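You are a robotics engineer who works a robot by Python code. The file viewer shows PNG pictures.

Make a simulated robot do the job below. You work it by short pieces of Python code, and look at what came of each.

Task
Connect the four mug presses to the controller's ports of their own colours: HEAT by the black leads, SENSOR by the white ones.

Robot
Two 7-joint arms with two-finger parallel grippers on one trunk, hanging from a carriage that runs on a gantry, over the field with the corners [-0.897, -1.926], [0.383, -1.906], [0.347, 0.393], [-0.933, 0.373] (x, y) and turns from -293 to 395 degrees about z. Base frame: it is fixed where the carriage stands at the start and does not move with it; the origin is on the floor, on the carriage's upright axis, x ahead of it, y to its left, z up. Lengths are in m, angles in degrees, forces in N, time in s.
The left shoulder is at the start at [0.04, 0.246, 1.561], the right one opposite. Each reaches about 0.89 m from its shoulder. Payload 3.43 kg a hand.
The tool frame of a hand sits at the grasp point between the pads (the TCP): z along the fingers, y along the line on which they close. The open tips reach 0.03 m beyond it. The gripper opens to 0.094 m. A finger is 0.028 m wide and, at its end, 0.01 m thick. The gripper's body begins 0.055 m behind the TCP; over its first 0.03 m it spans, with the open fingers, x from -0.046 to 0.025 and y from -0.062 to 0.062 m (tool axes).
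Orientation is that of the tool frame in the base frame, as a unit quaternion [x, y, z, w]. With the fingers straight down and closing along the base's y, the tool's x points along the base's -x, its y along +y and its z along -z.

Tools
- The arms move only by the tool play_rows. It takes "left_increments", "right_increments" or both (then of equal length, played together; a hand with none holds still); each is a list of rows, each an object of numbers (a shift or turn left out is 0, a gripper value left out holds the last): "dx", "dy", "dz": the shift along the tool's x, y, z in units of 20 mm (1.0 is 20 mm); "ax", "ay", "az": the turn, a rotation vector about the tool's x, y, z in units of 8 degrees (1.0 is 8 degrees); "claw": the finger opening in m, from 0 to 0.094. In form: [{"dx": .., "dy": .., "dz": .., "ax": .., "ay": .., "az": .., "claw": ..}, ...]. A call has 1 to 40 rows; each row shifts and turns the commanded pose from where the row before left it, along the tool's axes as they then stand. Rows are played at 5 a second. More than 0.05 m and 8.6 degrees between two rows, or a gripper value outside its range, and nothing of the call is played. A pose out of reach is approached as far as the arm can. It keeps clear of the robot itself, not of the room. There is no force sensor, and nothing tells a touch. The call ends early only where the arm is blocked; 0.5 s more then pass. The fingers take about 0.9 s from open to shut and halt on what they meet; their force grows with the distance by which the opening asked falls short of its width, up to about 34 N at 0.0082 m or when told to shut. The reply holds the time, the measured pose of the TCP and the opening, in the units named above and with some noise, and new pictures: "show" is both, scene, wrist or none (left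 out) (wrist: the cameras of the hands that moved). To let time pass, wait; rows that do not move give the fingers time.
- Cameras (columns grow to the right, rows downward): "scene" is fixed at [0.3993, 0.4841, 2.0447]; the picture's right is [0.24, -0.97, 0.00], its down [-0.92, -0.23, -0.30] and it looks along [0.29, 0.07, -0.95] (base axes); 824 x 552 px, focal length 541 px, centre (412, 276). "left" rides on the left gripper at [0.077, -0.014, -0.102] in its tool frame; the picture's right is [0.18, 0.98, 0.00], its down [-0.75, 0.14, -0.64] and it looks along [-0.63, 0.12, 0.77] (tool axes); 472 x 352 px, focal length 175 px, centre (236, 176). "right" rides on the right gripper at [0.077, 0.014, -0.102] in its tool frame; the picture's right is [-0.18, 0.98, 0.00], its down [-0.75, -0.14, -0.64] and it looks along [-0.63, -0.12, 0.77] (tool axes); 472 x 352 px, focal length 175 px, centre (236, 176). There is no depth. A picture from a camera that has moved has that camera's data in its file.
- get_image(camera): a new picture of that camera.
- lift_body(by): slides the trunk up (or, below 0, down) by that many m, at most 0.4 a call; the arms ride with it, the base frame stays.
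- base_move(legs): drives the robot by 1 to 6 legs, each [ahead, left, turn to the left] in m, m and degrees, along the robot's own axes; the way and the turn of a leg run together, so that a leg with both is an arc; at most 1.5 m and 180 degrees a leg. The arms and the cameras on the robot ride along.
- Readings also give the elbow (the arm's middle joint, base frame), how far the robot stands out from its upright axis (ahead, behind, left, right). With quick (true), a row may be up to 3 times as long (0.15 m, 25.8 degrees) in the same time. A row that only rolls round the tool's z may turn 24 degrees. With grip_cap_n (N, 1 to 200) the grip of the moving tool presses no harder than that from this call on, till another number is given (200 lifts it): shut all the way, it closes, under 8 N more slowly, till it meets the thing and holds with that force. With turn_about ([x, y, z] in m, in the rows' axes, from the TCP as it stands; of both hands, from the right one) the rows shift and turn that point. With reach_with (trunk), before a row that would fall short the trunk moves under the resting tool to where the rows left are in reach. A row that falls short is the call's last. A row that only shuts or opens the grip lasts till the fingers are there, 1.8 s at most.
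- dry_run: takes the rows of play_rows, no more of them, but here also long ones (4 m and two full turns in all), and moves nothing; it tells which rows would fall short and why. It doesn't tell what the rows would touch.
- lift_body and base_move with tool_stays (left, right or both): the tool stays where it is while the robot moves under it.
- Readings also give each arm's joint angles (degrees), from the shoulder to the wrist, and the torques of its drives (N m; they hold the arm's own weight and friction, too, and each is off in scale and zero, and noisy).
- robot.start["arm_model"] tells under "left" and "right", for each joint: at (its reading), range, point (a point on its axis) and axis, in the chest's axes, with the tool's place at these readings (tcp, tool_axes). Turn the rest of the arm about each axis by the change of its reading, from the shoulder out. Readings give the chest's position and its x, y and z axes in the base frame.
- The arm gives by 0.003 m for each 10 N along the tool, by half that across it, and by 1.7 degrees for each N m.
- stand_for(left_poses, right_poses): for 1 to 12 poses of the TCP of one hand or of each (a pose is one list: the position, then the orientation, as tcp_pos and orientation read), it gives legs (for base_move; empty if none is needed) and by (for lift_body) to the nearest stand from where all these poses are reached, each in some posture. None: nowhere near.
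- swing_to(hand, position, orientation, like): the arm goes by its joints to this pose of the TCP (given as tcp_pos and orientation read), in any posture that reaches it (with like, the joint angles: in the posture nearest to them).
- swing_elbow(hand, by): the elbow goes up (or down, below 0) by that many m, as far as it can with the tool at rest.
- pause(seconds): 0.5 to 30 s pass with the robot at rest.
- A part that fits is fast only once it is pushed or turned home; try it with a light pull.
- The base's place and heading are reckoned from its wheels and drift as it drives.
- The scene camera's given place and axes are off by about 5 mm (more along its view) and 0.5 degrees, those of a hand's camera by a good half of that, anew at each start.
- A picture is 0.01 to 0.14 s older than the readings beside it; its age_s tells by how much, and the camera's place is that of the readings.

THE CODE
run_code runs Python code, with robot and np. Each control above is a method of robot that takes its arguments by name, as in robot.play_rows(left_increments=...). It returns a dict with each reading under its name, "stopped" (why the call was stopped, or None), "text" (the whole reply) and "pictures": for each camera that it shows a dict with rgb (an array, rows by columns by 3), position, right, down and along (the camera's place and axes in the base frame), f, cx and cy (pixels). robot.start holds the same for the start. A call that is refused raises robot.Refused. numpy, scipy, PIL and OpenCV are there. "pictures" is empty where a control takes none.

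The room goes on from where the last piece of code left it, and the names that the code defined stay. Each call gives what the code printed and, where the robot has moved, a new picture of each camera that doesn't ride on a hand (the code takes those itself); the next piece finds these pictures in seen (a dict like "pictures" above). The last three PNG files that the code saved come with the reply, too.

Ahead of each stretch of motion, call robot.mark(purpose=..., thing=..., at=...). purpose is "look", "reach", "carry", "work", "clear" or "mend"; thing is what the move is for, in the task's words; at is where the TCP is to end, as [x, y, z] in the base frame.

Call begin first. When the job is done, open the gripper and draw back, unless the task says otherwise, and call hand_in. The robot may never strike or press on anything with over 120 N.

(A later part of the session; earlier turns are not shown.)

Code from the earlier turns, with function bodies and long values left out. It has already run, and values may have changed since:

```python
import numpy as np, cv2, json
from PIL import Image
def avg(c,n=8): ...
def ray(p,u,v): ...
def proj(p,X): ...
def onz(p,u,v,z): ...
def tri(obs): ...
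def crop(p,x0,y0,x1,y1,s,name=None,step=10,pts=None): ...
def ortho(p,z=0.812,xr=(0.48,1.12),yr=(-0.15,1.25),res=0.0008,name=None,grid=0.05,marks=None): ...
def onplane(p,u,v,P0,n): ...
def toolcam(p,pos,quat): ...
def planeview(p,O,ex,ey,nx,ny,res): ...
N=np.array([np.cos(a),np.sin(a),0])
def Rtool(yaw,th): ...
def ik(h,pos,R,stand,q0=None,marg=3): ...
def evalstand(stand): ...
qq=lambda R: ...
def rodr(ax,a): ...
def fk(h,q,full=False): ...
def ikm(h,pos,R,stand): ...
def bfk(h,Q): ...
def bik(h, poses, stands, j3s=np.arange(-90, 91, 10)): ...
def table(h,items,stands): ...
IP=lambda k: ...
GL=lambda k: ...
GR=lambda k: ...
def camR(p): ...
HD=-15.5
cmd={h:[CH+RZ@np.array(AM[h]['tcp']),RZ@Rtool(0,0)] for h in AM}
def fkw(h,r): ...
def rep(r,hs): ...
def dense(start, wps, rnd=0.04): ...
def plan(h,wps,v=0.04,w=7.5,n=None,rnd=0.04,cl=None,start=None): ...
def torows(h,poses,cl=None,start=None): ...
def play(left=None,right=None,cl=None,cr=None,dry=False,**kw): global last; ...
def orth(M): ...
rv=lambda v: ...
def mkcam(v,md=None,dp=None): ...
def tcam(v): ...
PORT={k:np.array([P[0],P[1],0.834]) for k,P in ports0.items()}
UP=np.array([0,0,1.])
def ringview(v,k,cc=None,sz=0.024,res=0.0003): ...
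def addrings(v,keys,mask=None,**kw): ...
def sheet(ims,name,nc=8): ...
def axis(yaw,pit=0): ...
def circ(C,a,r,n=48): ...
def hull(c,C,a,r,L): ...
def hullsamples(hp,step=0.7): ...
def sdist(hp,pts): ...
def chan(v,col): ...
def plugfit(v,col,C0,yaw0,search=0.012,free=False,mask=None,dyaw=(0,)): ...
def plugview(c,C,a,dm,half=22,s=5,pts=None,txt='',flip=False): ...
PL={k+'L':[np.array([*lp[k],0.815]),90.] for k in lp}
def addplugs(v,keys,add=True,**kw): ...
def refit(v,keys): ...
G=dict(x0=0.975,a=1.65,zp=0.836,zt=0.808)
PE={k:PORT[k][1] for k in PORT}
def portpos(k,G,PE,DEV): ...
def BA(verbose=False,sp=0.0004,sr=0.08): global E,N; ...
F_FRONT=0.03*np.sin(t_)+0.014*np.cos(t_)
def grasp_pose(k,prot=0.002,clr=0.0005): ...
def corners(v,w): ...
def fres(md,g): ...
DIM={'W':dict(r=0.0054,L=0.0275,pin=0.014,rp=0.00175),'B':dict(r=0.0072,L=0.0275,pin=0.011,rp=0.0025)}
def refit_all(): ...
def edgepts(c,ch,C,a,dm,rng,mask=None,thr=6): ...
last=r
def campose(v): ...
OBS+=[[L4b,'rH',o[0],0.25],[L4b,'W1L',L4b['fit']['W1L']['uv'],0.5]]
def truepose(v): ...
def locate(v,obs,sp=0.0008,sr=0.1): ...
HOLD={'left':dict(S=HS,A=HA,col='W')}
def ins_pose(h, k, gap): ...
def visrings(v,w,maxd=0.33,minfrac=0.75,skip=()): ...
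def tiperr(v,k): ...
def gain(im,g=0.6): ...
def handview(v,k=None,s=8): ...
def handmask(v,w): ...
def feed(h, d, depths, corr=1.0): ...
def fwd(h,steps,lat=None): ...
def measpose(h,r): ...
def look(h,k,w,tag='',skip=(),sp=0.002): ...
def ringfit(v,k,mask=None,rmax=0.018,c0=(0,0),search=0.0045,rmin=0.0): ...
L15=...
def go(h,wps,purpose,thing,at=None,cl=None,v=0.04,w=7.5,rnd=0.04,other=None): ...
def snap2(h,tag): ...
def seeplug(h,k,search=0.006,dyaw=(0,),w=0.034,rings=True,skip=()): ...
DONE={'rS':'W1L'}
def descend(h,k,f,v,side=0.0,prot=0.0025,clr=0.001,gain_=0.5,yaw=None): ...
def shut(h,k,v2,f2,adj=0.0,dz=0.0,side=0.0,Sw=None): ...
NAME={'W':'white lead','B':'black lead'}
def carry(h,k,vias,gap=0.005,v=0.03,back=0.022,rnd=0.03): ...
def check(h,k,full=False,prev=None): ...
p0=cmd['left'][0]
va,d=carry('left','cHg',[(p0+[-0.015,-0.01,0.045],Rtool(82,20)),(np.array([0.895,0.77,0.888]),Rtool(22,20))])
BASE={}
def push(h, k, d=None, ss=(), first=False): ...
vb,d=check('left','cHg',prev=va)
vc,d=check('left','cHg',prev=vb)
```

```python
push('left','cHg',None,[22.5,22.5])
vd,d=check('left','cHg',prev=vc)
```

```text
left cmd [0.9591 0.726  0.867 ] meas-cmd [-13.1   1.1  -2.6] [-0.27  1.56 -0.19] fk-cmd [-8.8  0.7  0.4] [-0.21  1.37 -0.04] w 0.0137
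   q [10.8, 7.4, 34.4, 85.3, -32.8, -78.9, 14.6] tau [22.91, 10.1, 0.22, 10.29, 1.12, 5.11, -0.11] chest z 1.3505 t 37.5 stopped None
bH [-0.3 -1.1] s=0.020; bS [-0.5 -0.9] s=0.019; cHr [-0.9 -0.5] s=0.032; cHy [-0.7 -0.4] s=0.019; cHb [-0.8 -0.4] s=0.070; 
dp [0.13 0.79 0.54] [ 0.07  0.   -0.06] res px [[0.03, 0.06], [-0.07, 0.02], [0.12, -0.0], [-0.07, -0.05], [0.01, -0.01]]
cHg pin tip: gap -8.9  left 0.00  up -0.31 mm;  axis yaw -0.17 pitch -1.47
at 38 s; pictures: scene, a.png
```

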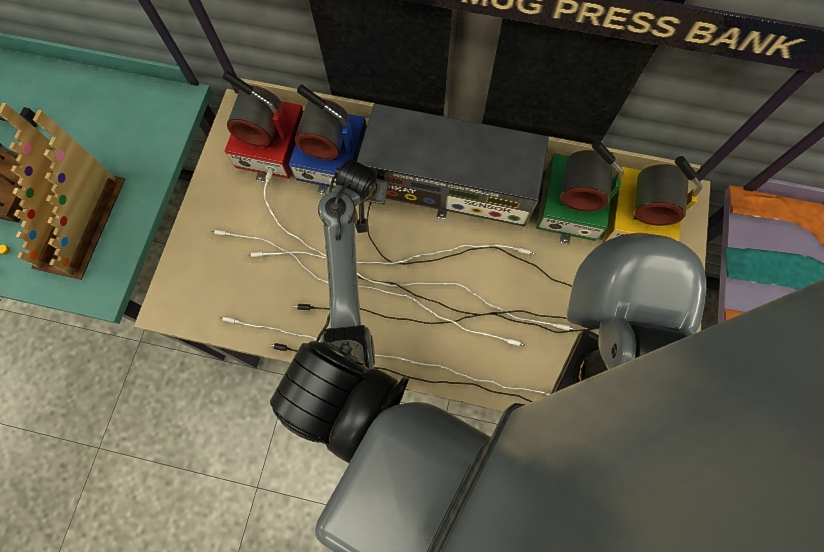

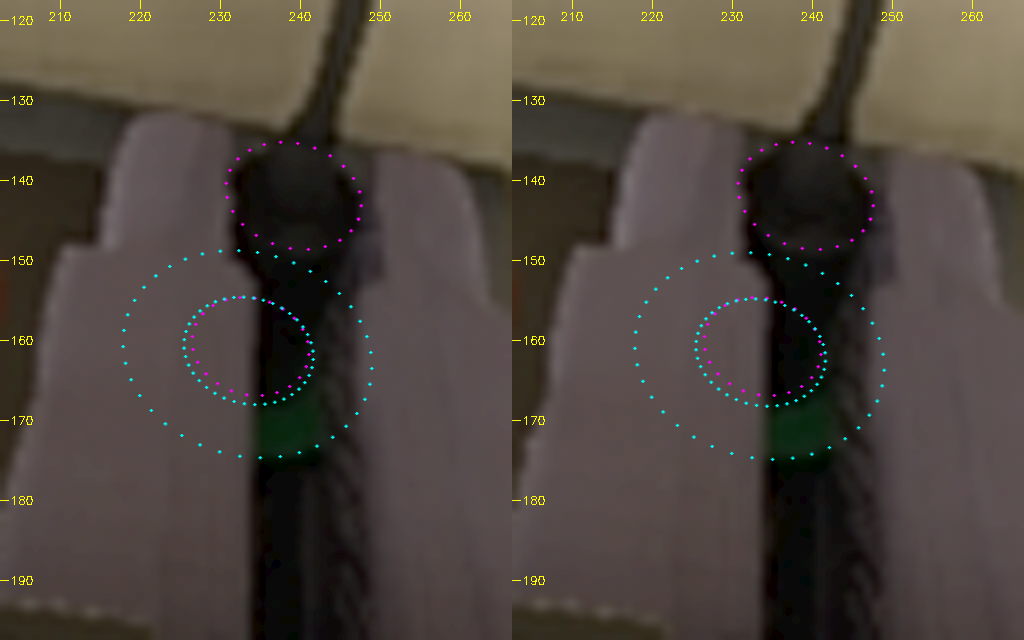

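```python
def pull(h,k,dep,prev=None,amt=4.5):
    b,R=BASE[h]; neu=b+N*dep*1e-3
    play(**{h:[((cmd[h][0]+neu)/2,R),(neu,R),(neu-N*amt*1e-3-UP*0.0009,R)]})
    v,d=check(h,k,prev=prev); print('depth before %.1f under pull %.1f'%(dep,d@N*1e3))
    return v,d
ve,d=pull('left','cHg',8.8,prev=vd)
S1=avg('scene',6); S1['h']='scene'
ortho(mkcam(S1),z=0.803,name='b.png')
```

```text
left cmd [0.9409 0.7257 0.8633] meas-cmd [4.5 2.5 2.1] [-0.06 -0.31  0.08] fk-cmd [ 1.2 -0.   0.6] [-0.08 -0.35  0.04] w 0.0137
   q [8.4, 6.7, 34.3, 87.5, -32.5, -76.7, 14.8] tau [11.12, 6.43, 0.76, 8.37, -0.27, -0.4, -0.2] chest z 1.3507 t 38.4 stopped None
bH [0.2 1.5] s=0.024; bS [0.4 1.5] s=0.019; cHr [0.5 1.7] s=0.042; cHy [0.8 1.7] s=0.020; cHb [0.8 1.8] s=0.067; 
dp [-0.3  -0.52 -1.43] [ 0.04  0.   -0.02] res px [[0.04, 0.02], [-0.08, -0.0], [0.1, 0.03], [-0.09, -0.01], [0.03, -0.04]]
cHg pin tip: gap -8.7  left -0.02  up -0.18 mm;  axis yaw 0.03 pitch 0.32
depth before 8.8 under pull 8.7
at 38 s; pictures: scene, a.png, b.png
```

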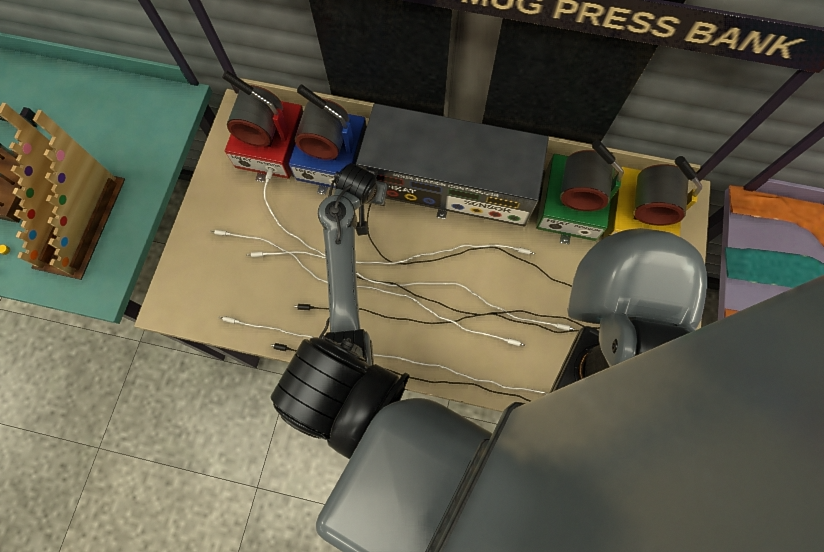

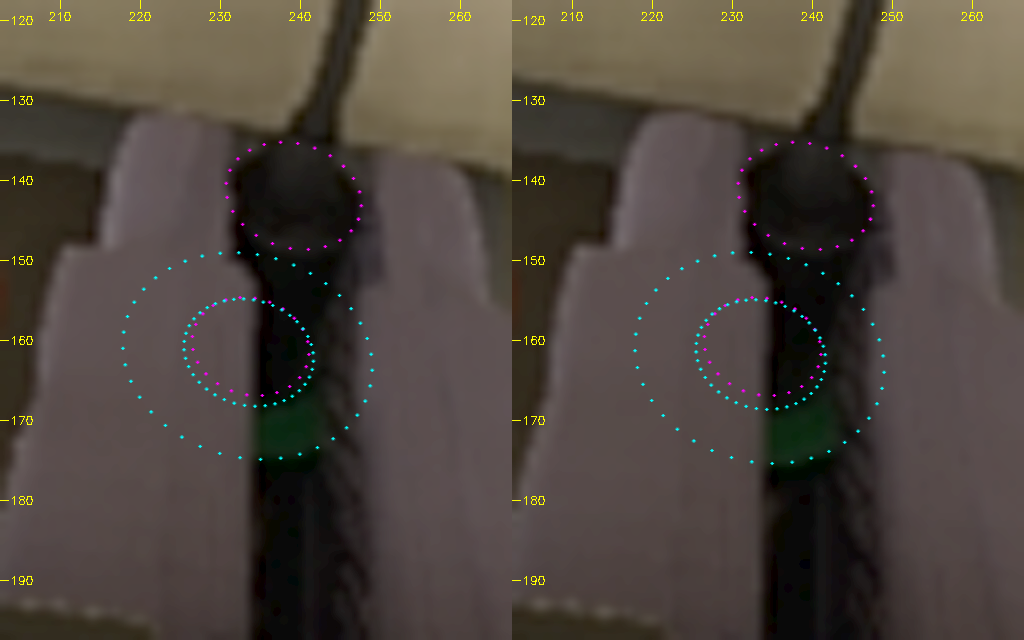

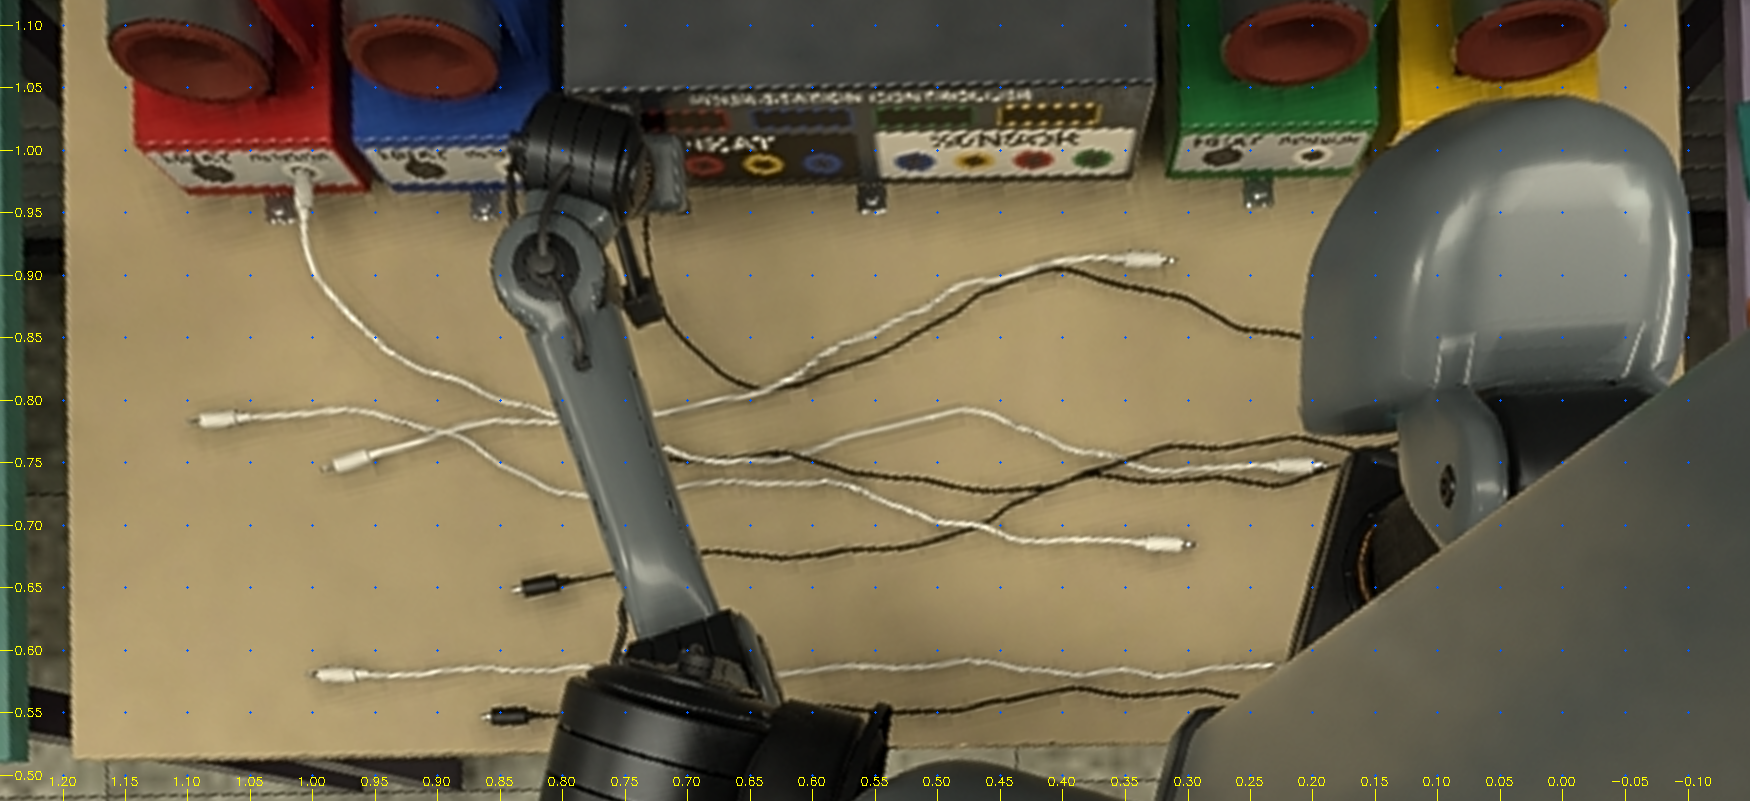

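```python
def release(h,k,dep,then=None,op=0.034):
    b,R=BASE[h]; neu=b+N*dep*1e-3; out=neu-N*0.03+UP*0.03
    DONE[k]=HOLD[h]['key']
    robot.mark(purpose='clear',thing=NAME[HOLD[h]['col']],at=np.round(out,4).tolist())
    play(**{h:[(cmd[h][0],R),(neu-N*0.010+UP*0.004,R),(neu-N*0.022+UP*0.017,R),(out,R)],('cl' if h=='left' else 'cr'):op})
    v=snap2(h,k+' done'); ks,m=visrings(v,op,minfrac=0.7,skip=tuple(DONE)); obs=[]
    for kk in ks:
        o=ringfit(v,kk,m)
        if o is not None and o[2]<0.1: obs.append((kk,o[0],0.2))
    if obs: locate(v,obs,sp=0.001,sr=0.08)
    v['obs']=obs
    Image.fromarray(seatview(v,k)).save('c.png'); return v
def seatview(v,k,half=24,s=12,g=0.001):
    c=mkcam(v); dm=DIM[DONE[k][0]]; u=proj(c,PORT[k]-N*0.012); x0,y0=int(u[0])-half,int(u[1])-half
    im=cv2.copyMakeBorder(v['rgb'],80,80,80,80,cv2.BORDER_CONSTANT)[y0+80:y0+80+2*half,x0+80:x0+80+2*half]
    a=gain(cv2.resize(im,None,fx=s,fy=s,interpolation=cv2.INTER_CUBIC),0.55); o=a.copy(); T=lambda p:(((p-[x0,y0]+.5)*s-.5)*16).round().astype(np.int32)
    for C,r,col in ((PORT[k]-N*g,dm['r'],(255,0,255)),(PORT[k]-N*(g+dm['L']),dm['r'],(255,0,255)),(PORT[k],0.015,(0,255,255))):
        for q in T(proj(c,circ(C,N,r,28))): cv2.circle(o,tuple(int(z) for z in q),16,col,-1,cv2.LINE_AA,4)
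    cv2.putText(o,k,(2,14),0,0.5,(255,255,0),1)
    return np.hstack([a,o])
vf=release('left','cHg',8.8)
Image.fromarray(np.vstack([seatview(vf,'cHg'),seatview(L15,'rS')])).save('c.png')
```

```text
left cmd [0.9155 0.7253 0.8942] meas-cmd [-0.2 -0.4  0.4] [-0.18  0.05  0.06] fk-cmd [-1.3 -0.5  0.6] [-0.23  0.02  0.11] w 0.0339
   q [8.2, 0.6, 40.9, 96.9, -37.5, -84.1, 13.1] tau [12.67, 6.24, -0.09, 8.71, 0.0, 0.29, -0.19] chest z 1.351 t 40.5 stopped None
dp [ 0.01  0.7  -0.38] [ 0.03  0.   -0.04] res px [[-0.02, 0.05], [-0.03, 0.03], [0.02, -0.08], [0.16, -0.05], [-0.1, 0.04]]
at 40 s; pictures: scene, c.png
```

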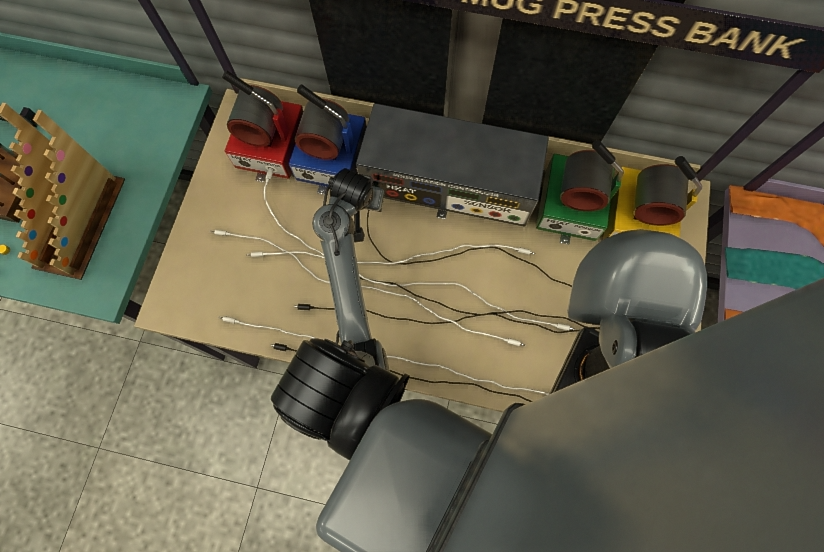

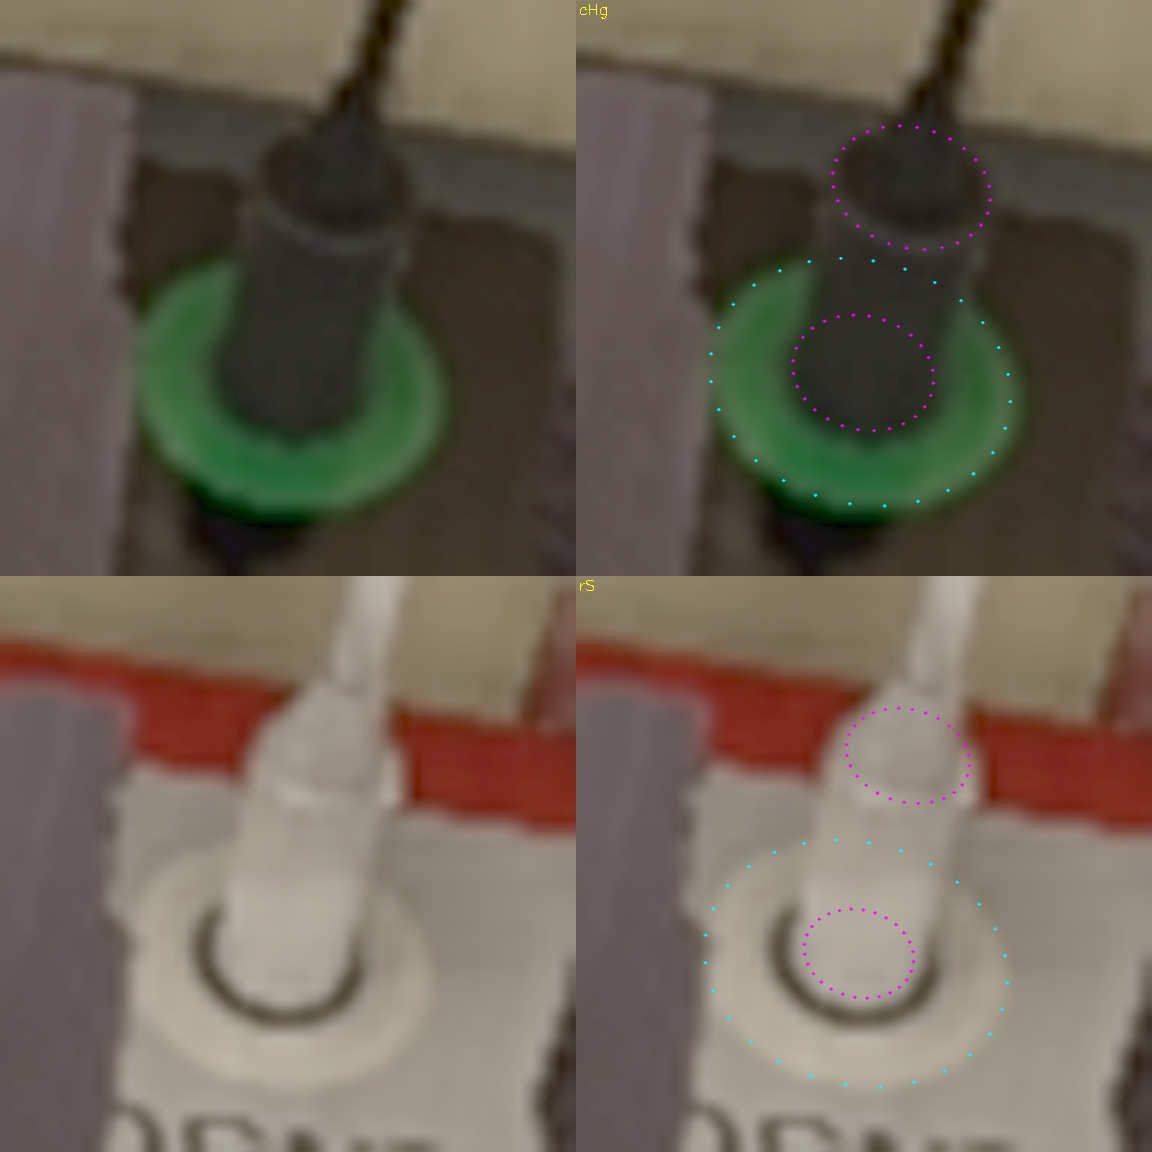

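```python
def scenefit(k,search=0.012,dyaw=(-20,-10,0,10,20),C=None,yaw=None):
    S=avg('scene',8); S['h']='scene'; C=PL[k][0].copy() if C is None else np.array([C[0],C[1],0.]); C[2]=G['zt']+DIM[k[0]]['r']
    f=plugfit(S,k[0],C,PL[k][1] if yaw is None else yaw,search=search,dyaw=dyaw)
    print(k,'was',PL[k][0].round(4),round(PL[k][1],1),'scene',f['C'].round(4),'%.1f rms %.2f n %d'%(f['yaw'],f['rms'],f['n']))
    PL[k]=[f['C'],f['yaw']]; Image.fromarray(plugview(mkcam(S),f['C'],axis(f['yaw']),f['dm'],half=30,s=7,txt=k)).save('b.png'); return S
scenefit('W1R',search=0.005,dyaw=(0,))
g=grasp_pose('W1R'); hov=(g[0]+[0.002,0.008,0.04],g[1])
go('left',[(np.array([0.885,0.56,0.915]),Rtool(-40,20)),hov],'reach','white lead',at=g[0],cl=0.025)
v,f=seeplug('left','W1R',w=0.025)
```

```text
W1R was [0.9112 0.338  0.8047] -88.4 scene [0.912  0.3371 0.8047] -92.0 rms 0.37 n 29
DRY 14 every row is in reach
left cmd [0.9144 0.3565 0.8728] meas-cmd [-0.3  0.7  1.4] [-0.11  0.21 -0.14] fk-cmd [-1.8  0.4  1.3] [ 0.01  0.16 -0.16] w 0.0246
   q [48.3, 23.0, -53.6, 63.1, -71.3, -24.2, 31.7] tau [21.82, 1.26, 7.9, 5.37, 0.36, 0.19, -0.15] chest z 1.3502 t 46.4 stopped None
cSr [-1.8 -0.2]; cSg [-1.9 -0.2]; dp [ 0.31  1.54 -0.28] [0.01 0.   0.03] res px [[0.1, -0.16], [-0.04, 0.04]]
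W1R was [0.912  0.3371 0.8047] -92.0 now [0.9119 0.336  0.8047] -92.2 rms 0.17 n 57
true-cmd [-1.5  1.8  1.1] tip clearance 41.6
at 46 s; pictures: scene, b.png, a.png
```

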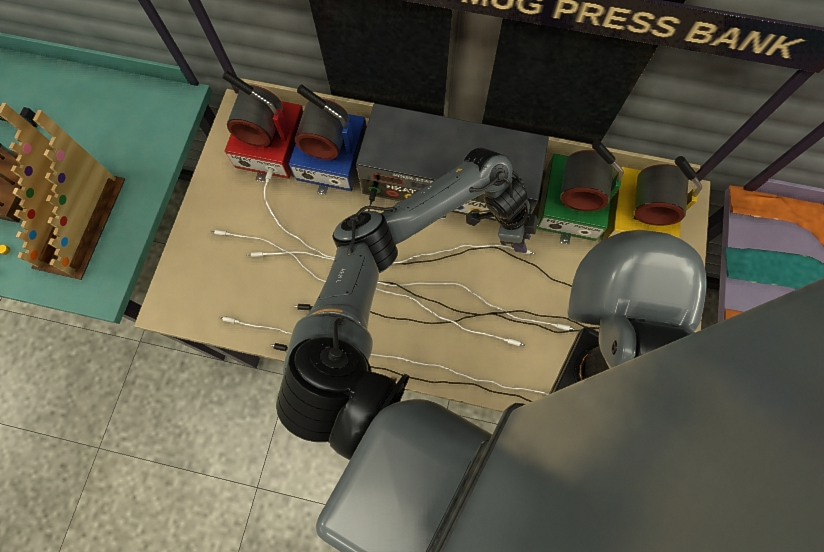

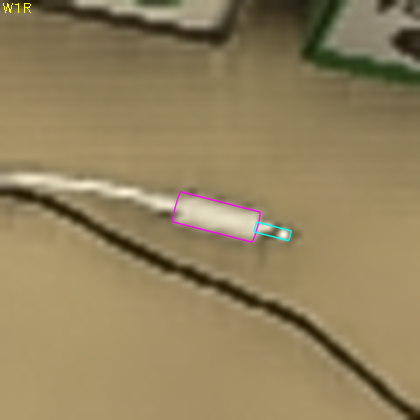

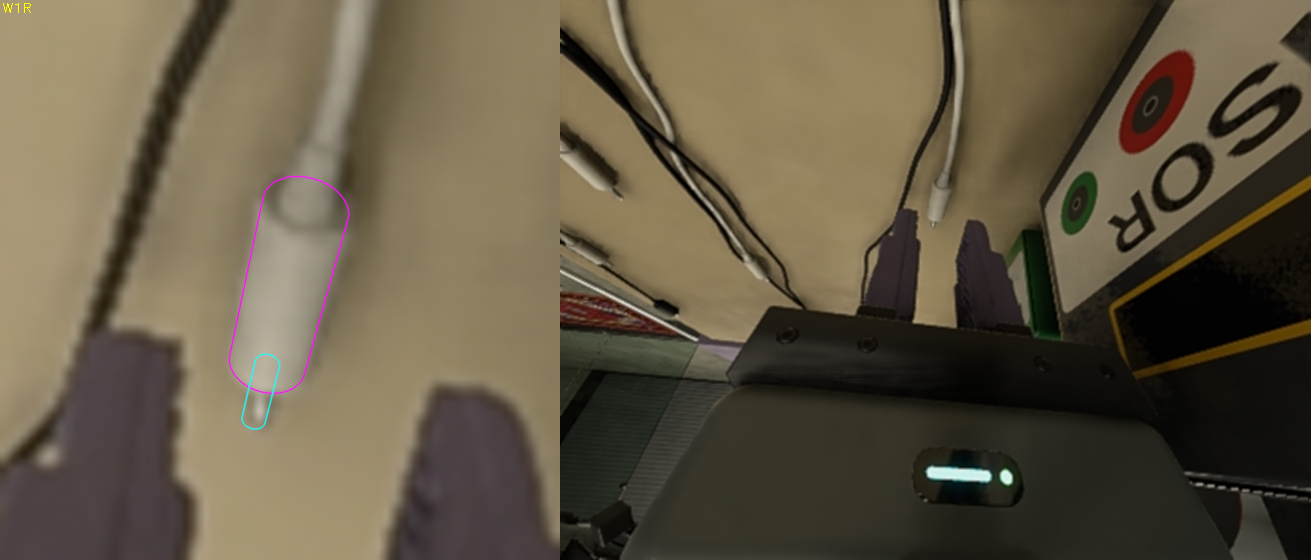

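```python
def footprint(v,k,f,w,side=0.0,half=0.045,res=0.00015):
    C=f['C']; a=axis(f['yaw']); b=np.cross(UP,a); z=G['zt']+0.003; n=int(2*half/res)
    O=np.array([C[0],C[1],z])+a*half+b*half; o=np.ascontiguousarray(gain(planeview(mkcam(v),O,-b,-a,n,n,res),0.75))
    tcp=DIM[k[0]]['L']/2-0.0025-F_FRONT
    for s in (-1,1):
        pts=[(tcp-0.004,side+s*w/2),(tcp+0.012,side+s*w/2),(tcp+0.012,side+s*(w/2+0.010)),(tcp-0.004,side+s*(w/2+0.010))]
        cv2.polylines(o,[np.array([[(half-q)/res,(half-p)/res] for p,q in pts],np.int32)],True,(0,255,255),1)
    Image.fromarray(o).save('b.png')
footprint(v,'W1R',f,0.0245,side=0.004)
```

```text
at 46 s; pictures: b.png
```

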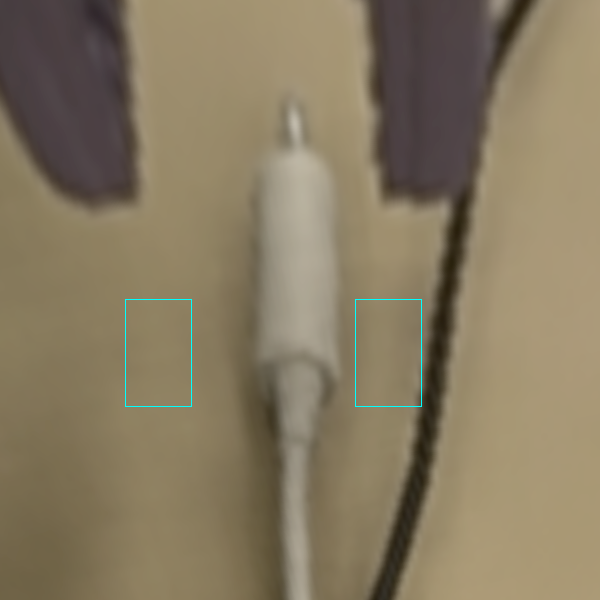

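```python
GN=np.array([0.9,0.7,0.3])
v2,f2=descend('left','W1R',f,v,side=0.004,clr=0.0008,gain_=GN)
```

```text
left cmd [0.9177 0.3465 0.8327] meas-cmd [0.6 0.6 1. ] [ 0.05 -0.01 -0.14] fk-cmd [-1.7 -0.3  0.4] [-0.    0.   -0.16] w 0.0247
   q [48.0, 19.0, -56.2, 53.8, -65.0, -22.6, 24.8] tau [22.44, -0.02, 7.04, 4.86, 0.09, 0.32, -0.16] chest z 1.3502 t 47.6 stopped None
cSr [-2.5 -0.5]; cSg [-2.9 -0.5]; dp [ 0.65  2.13 -0.11] [-0.01  0.    0.03] res px [[0.13, -0.12], [-0.06, 0.03]]
W1R was [0.9119 0.336  0.8047] -92.2 now [0.9116 0.3379 0.8047] -91.3 rms 0.19 n 48
true-cmd [-0.8  1.8  0.4] tip clearance 0.9
protrusion 1.1 side -4.8
at 48 s; pictures: scene, a.png
```

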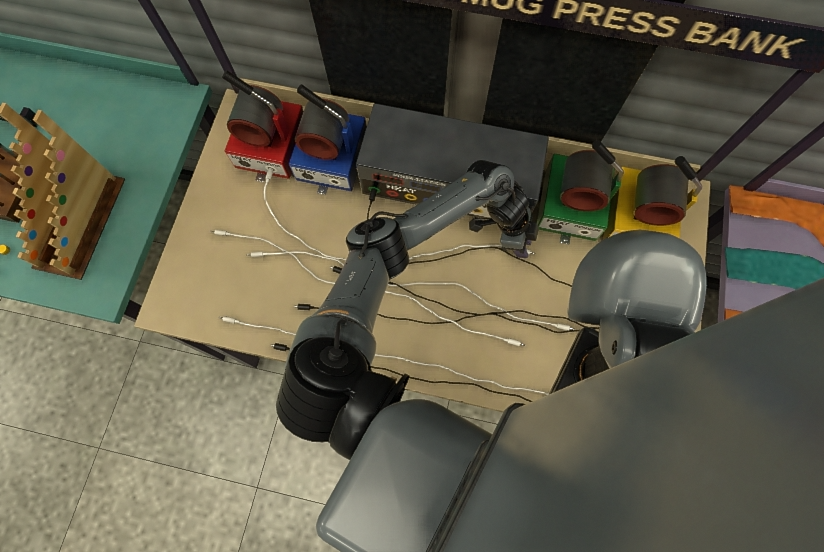

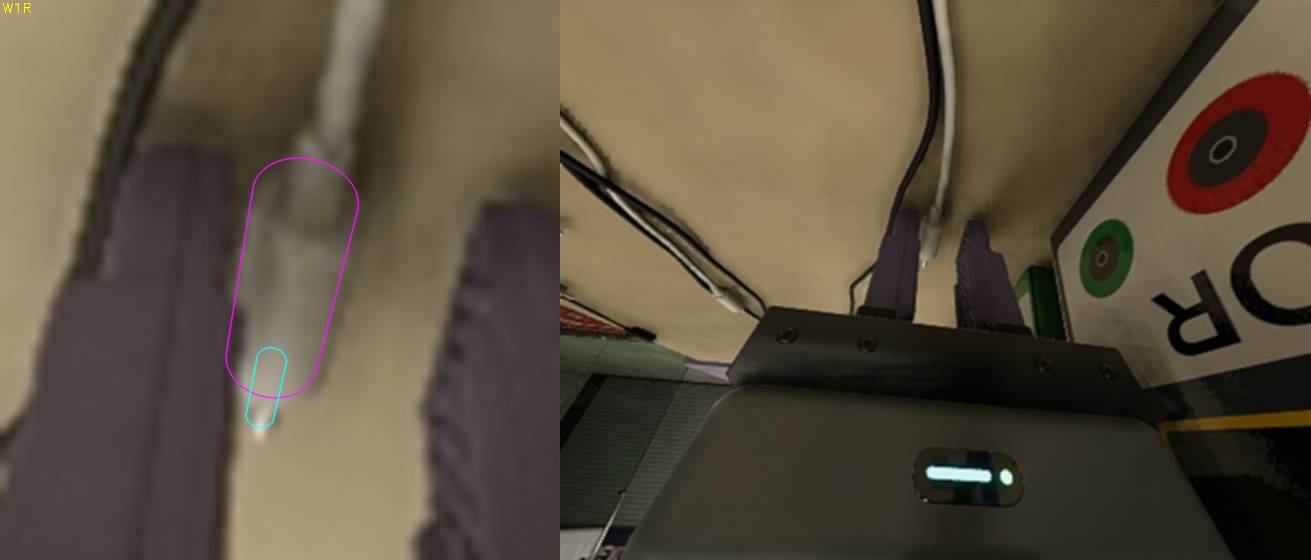

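```python
f2['C']=f['C']+[0,0.0005,0]; f2['yaw']=-92.0
for vv in (va,vf,v,v2):
    for k,uv,s in vv['obs']: OBS.append([vv,k,uv,0.25 if vv in (va,vf) else 0.5]) if False else OBS.append([vv,k,uv,0.25 if (vv is va or vv is vf) else 0.5])
v3=shut('left','W1R',v2,f2,dz=-0.0003)
```

```text
left cmd [0.9177 0.3465 0.8324] meas-cmd [0.4 0.3 1.4] [ 0.05 -0.01 -0.14] fk-cmd [-1.7 -0.3  0.7] [-0.    0.   -0.16] w 0.011
   q [48.0, 19.0, -56.2, 53.8, -65.0, -22.6, 24.8] tau [22.03, 0.86, 7.03, 5.24, 0.25, 0.3, -0.14] chest z 1.3502 t 48.7 stopped None
dp [ 0.55  1.96 -0.06] [-0.01  0.    0.03] res px [[0.12, -0.12], [-0.06, 0.05]]
shoulder in tool [-0.0144  0.      0.0357] lean 19.99 protrusion 2.4 clearance 1.0
at 49 s; pictures: scene, a.png
```

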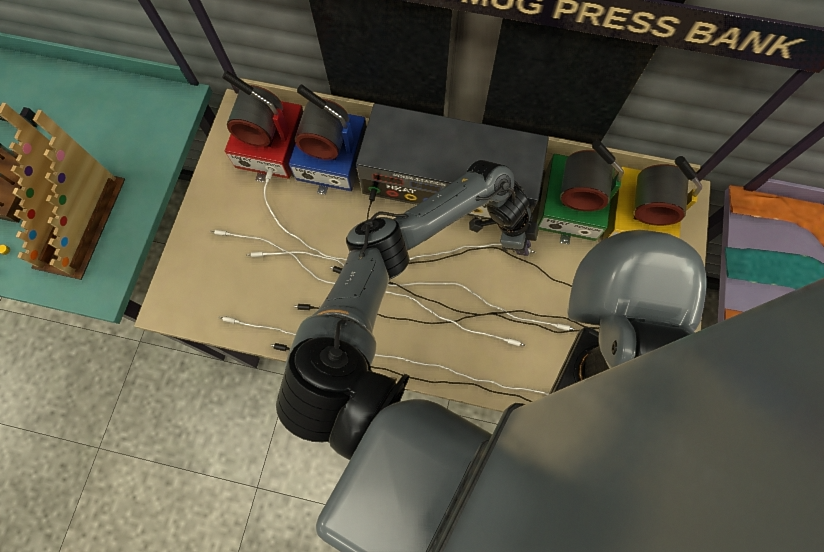

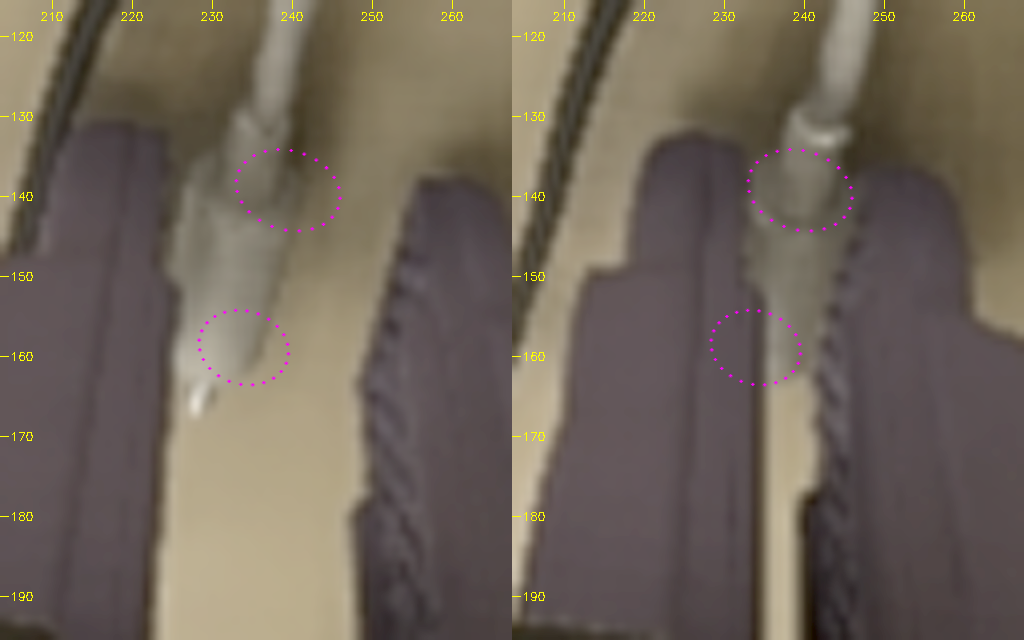

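```python
BA(); print({k:round(float(x),4) for k,x in PE.items()})
p0=cmd['left'][0]
va,d=carry('left','cSr',[(p0+[-0.008,0.008,0.045],Rtool(-84,20)),(np.array([0.90,0.405,0.885]),Rtool(-20,20))])
```

```text
left [ 2.  -0.9 -1.6] [0.23 0.26 0.19] sd [0.3 0.3 0.4] [0.06 0.09 0.06]
right [ 1.6  1.2 -2.4] [ 0.1  -0.12  0.04] sd [0.5 0.4 0.6] [0.11 0.15 0.09]
scene [ 5.5 -1.4  1.1] [ 0.47  0.15 -0.44] sd [5.3 3.5 2.4] [0.13 0.25 0.06]
{'x0': 0.9741, 'a': 0.9157, 'zp': 0.8387, 'zt': 0.7999} sd [0.0004 0.0482 0.0004 0.0005] dev {'r': np.float64(-0.1), 'b': np.float64(0.0), 'c': np.float64(0.1), 'g': np.float64(-0.0), 'y': np.float64(0.0)} chi 0.47
{'rH': 1.0623, 'rS': 0.9923, 'bH': 0.8975, 'bS': 0.8274, 'cHg': 0.7263, 'cHr': 0.6806, 'cHy': 0.6345, 'cHb': 0.5883, 'cSb': 0.5165, 'cSy': 0.4704, 'cSr': 0.4241, 'cSg': 0.3781, 'gH': 0.2776, 'gS': 0.2074, 'yH': 0.1125, 'yS': 0.0423}
DRY 16 every row is in reach
left cmd [0.9326 0.4234 0.8672] meas-cmd [-0.2  2.1  0.3] [0.05 0.06 0.14] fk-cmd [-1.5 -0.4  0.3] [0.01 0.   0.06] w 0.011
   q [32.2, 22.8, -37.6, 78.3, -62.8, -65.9, 110.5] tau [18.97, 2.32, 6.63, 7.33, 0.55, -0.02, -0.23] chest z 1.3506 t 52.2 stopped None
cHr [-0.4 -1.3] s=0.203; cHy [-0.1 -0.8] s=0.023; cHb [-0.  -0.6] s=0.115; cSb [-0.1 -0.7] s=0.014; cSg [ 0.2 -0.3] s=0.016; gH [-0.  -0.1] s=0.020; 
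dp [-0.03 -0.11  0.4 ] [0.1  0.   0.02] res px [[0.01, 0.02], [-0.02, -0.06], [0.1, 0.14], [-0.19, -0.03], [0.1, -0.05]]
cSr pin tip: gap 6.6  left 0.08  up 0.71 mm;  axis yaw 0.12 pitch -0.03
at 52 s; pictures: scene, a.png
```

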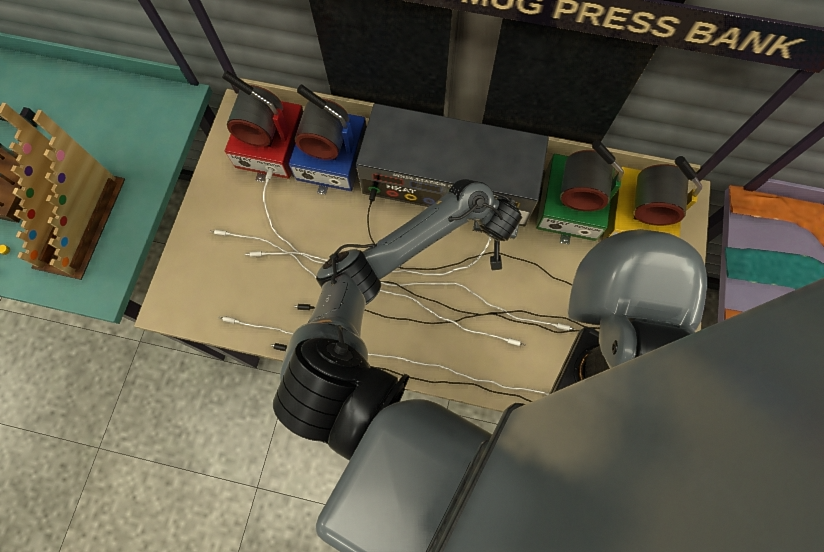

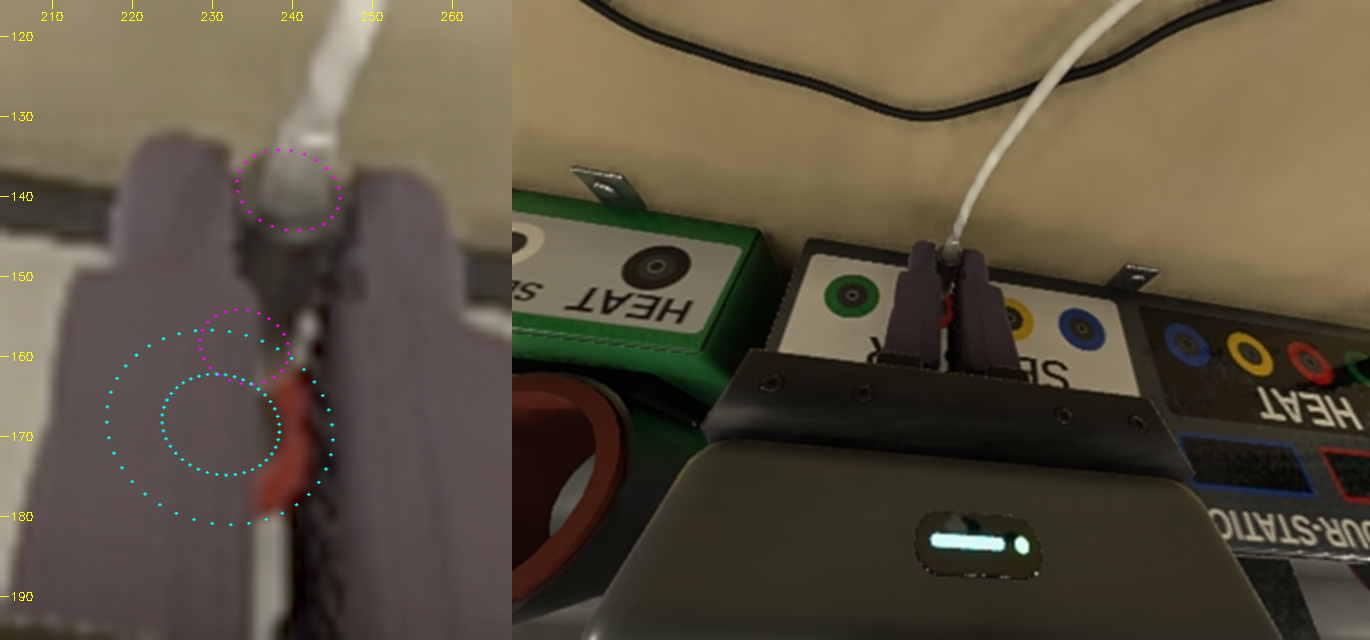

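```python
HOLD['left']['S']=HOLD['left']['S']+[0.0004,0,-0.0005]
d=tiperr(va,'cSr')
def seat(h,k,d,va):
    col=HOLD[h]['col']; g=d@N*1e3
    push(h,k,d,[g*0.55,-1,2,5])
    vb,d=check(h,k,prev=va)
    if d@N<0.0016: print('NOT ENTERED'); return vb,d
    push(h,k,None,[9,13,16.5,19.5,22,22] if col=='W' else [9,13,16.5,19.5,19.5])
    return check(h,k,prev=vb)
vc,d=seat('left','cSr',d,va)
```

```text
cSr pin tip: gap 7.2  left 0.08  up 1.04 mm;  axis yaw 0.12 pitch -0.03
left cmd [0.9448 0.4235 0.8665] meas-cmd [-0.1  1.3  0.7] [0.07 0.06 0.03] fk-cmd [-2.1 -0.2  1. ] [ 0.09 -0.03 -0.03] w 0.011
   q [33.7, 22.6, -38.2, 75.9, -61.3, -64.8, 108.6] tau [20.49, 1.9, 6.84, 6.03, 0.9, -0.17, -0.17] chest z 1.3506 t 53.4 stopped None
cHr [-2.4 -0.4] s=0.255; cHy [-1.7  0.3] s=0.022; cHb [-1.3  0.4] s=0.157; cSb [-1.   0.3] s=0.015; cSg [0.1 0.7] s=0.019; gH [0.2 0.8] s=0.026; 
dp [-0.7   0.17 -0.07] [0.12 0.   0.05] res px [[0.01, 0.0], [0.1, 0.09], [-0.23, -0.06], [0.12, -0.03]]
cSr pin tip: gap -4.0  left 0.23  up 0.43 mm;  axis yaw 0.05 pitch -0.01
left cmd [0.9618 0.4238 0.8689] meas-cmd [-10.5   0.4  -1.3] [ 0.21  1.1  -0.18] fk-cmd [-7.9 -0.3 -0.9] [ 0.34  0.88 -0.21] w 0.011
   q [35.5, 21.6, -37.8, 72.4, -61.6, -64.0, 107.0] tau [27.53, 4.26, 10.09, 6.08, 3.27, -0.75, -0.24] chest z 1.3507 t 54.7 stopped None
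cHr [ 0.2 -0.4] s=0.282; cHy [ 0.2 -0.3] s=0.023; cHb [ 0.1 -0.2] s=0.175; cSb [-0.2 -0.2] s=0.013; cSg [-0.4 -0. ] s=0.025; gH [-1.2  0.2] s=0.019; 
dp [ 0.55  0.38 -0.36] [0.1  0.   0.05] res px [[-0.01, -0.0], [0.11, 0.06], [-0.23, -0.01], [0.12, -0.04]]
cSr pin tip: gap -11.7  left -0.01  up -0.30 mm;  axis yaw -0.14 pitch -0.99
at 55 s; pictures: scene, a.png
```

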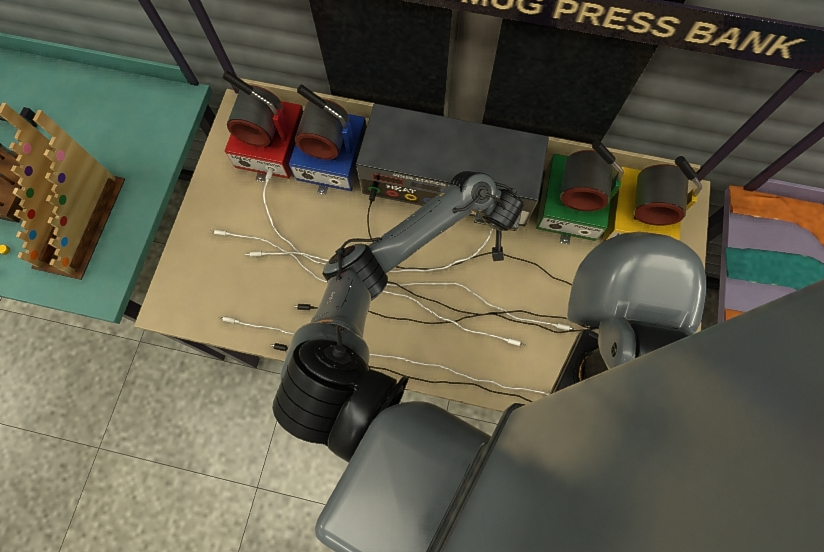

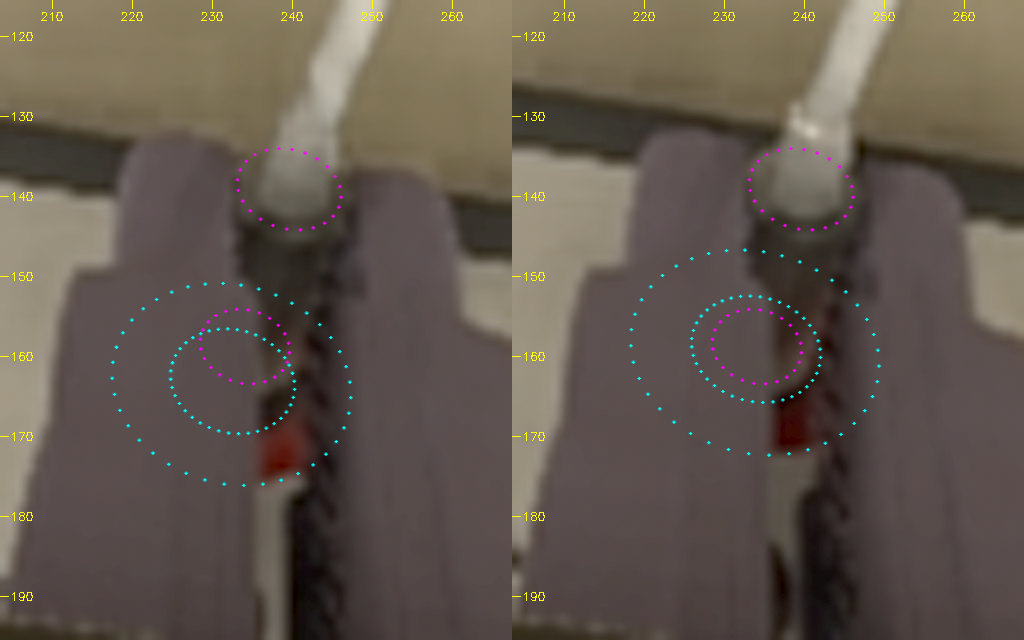

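```python
dep=d@N*1e3
ve,d=pull('left','cSr',dep,prev=vc)
vr=snap2('right','park')
Image.fromarray(cv2.resize(vr['rgb'],(944,704),interpolation=cv2.INTER_CUBIC)).save('b.png')
for k in ['B1R','B2R','B3R']:
    f=plugfit(vr,'B',PL[k][0],PL[k][1],search=0.02,dyaw=(-10,0,10)); print(k,PL[k],f['C'],f['yaw'],f['rms'],f['n'])
```

```text
left cmd [0.947  0.4236 0.8653] meas-cmd [4.  1.2 1.7] [-0.06 -0.41  0.12] fk-cmd [0.7 1.  1.1] [ 0.08 -0.4   0.1 ] w 0.011
   q [34.0, 22.8, -38.8, 75.1, -59.3, -64.2, 107.1] tau [16.57, 0.79, 5.02, 7.42, -0.59, 0.11, -0.15] chest z 1.3518 t 55.7 stopped None
cHr [ 0.1 -0.2] s=0.270; cHy [0.2 0.4] s=0.021; cHb [0.2 0.5] s=0.183; cSb [0.1 0.4] s=0.013; cSy [0.  0.4] s=0.023; cSg [0.4 0.6] s=0.025; gH [0.1 0.7] s=0.024; 
dp [ 0.   -0.17 -0.51] [ 0.05  0.   -0.  ] res px [[-0.04, -0.04], [0.07, 0.04], [0.11, 0.09], [-0.22, -0.06], [0.09, -0.03]]
cSr pin tip: gap -11.6  left 0.05  up -0.16 mm;  axis yaw 0.11 pitch 0.40
depth before 11.7 under pull 11.6
B1R [array([0.8416, 0.1386, 0.8069]), -96.54247293509408] [0.8342 0.14   0.8069] -91.65491092477572 0.17393093084923178 80
B2R [array([ 0.7729, -0.0047,  0.8069]), -84.69498345671181] [ 0.7728 -0.0048  0.8069] -84.79601968286447 0.19215915011974927 75
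B3R [array([0.7877, 0.0644, 0.8069]), -72.59660055226712] [0.7876 0.0643 0.8069] -72.48250908889561 0.2522951027221483 103
at 56 s; pictures: scene, a.png, b.png
```

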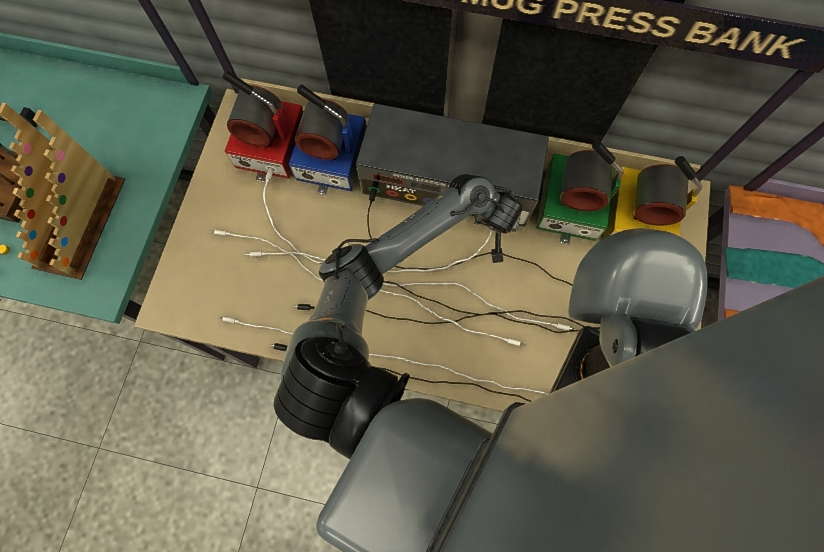

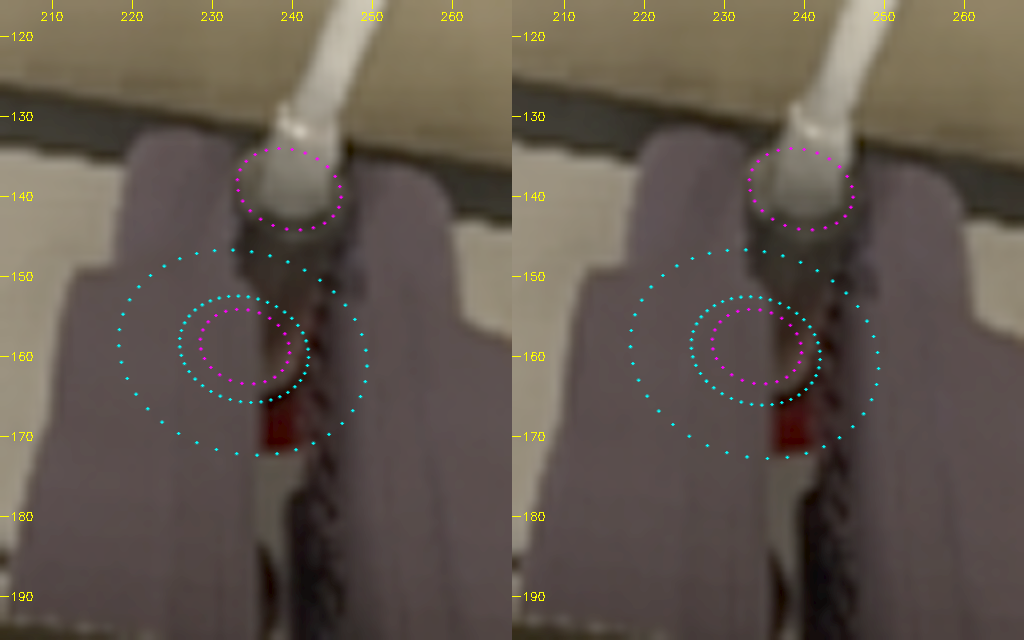

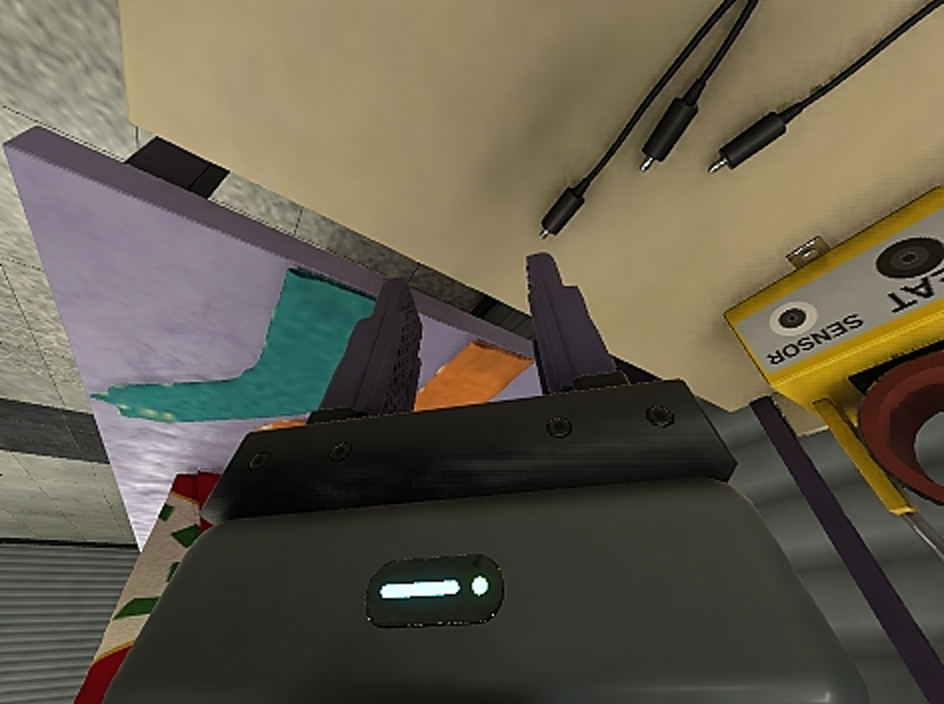

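```python
C=onz(mkcam(vr),377,70,G['zt']+0.007)
f=plugfit(vr,'B',C,-97,search=0.005,dyaw=(-10,0,10)); print(f['C'],f['yaw'],f['rms'],f['n']); PL['B1R']=[f['C'],f['yaw']]
g=grasp_pose('B1R'); hov=(g[0]+[0,0.008,0.04],g[1])
st=[(0.3405,0.387,HD,z) for z in (1.30,1.35,1.38,1.42,1.46)]
HOLD['right']=dict(S=np.array([-0.015,0,0.0335]),A=HOLD['left']['A'].copy(),col='B')
table('right',[('g',g),('hov',hov),('gH',ins_pose('right','gH',0)),('yH',ins_pose('right','yH',0)),('B2R',grasp_pose('B2R')),('W3R',grasp_pose('W3R'))],st)
table('left',[('g',g),('W2L',grasp_pose('W2L')),('W2R',grasp_pose('W2R')),('B2L',grasp_pose('B2L')),('W3L',grasp_pose('W3L')),('rH',ins_pose('left','rH',0))],st)
pr=plan('right',[hov,g],v=0.035)
play(right=pr,dry=True)
S1=avg('scene',6); S1['h']='scene'
ortho(mkcam(S1),z=0.803,name='b.png')
```

```text
[0.8339 0.0883 0.8069] -98.95941634956792 0.19655739159357657 108
right g       0   18   12   24    9
right hov     0   -2   15   11   23
right gH     18   15   13    4    .
right yH     29   28   25   15    .
right B2R    14    7   30   35   39
right W3R     2   10   -1   11   14
left  g       5    1    .    .    .
left  W2L    22   40   44   35   22
left  W2R    26   33   37   43   47
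left  B2L    11   14   19   26   41
left  W3L    21   27   26   35   44
left  rH     23   13    .    .    .
DRY 10 every row is in reach
at 56 s; pictures: scene, b.png
```

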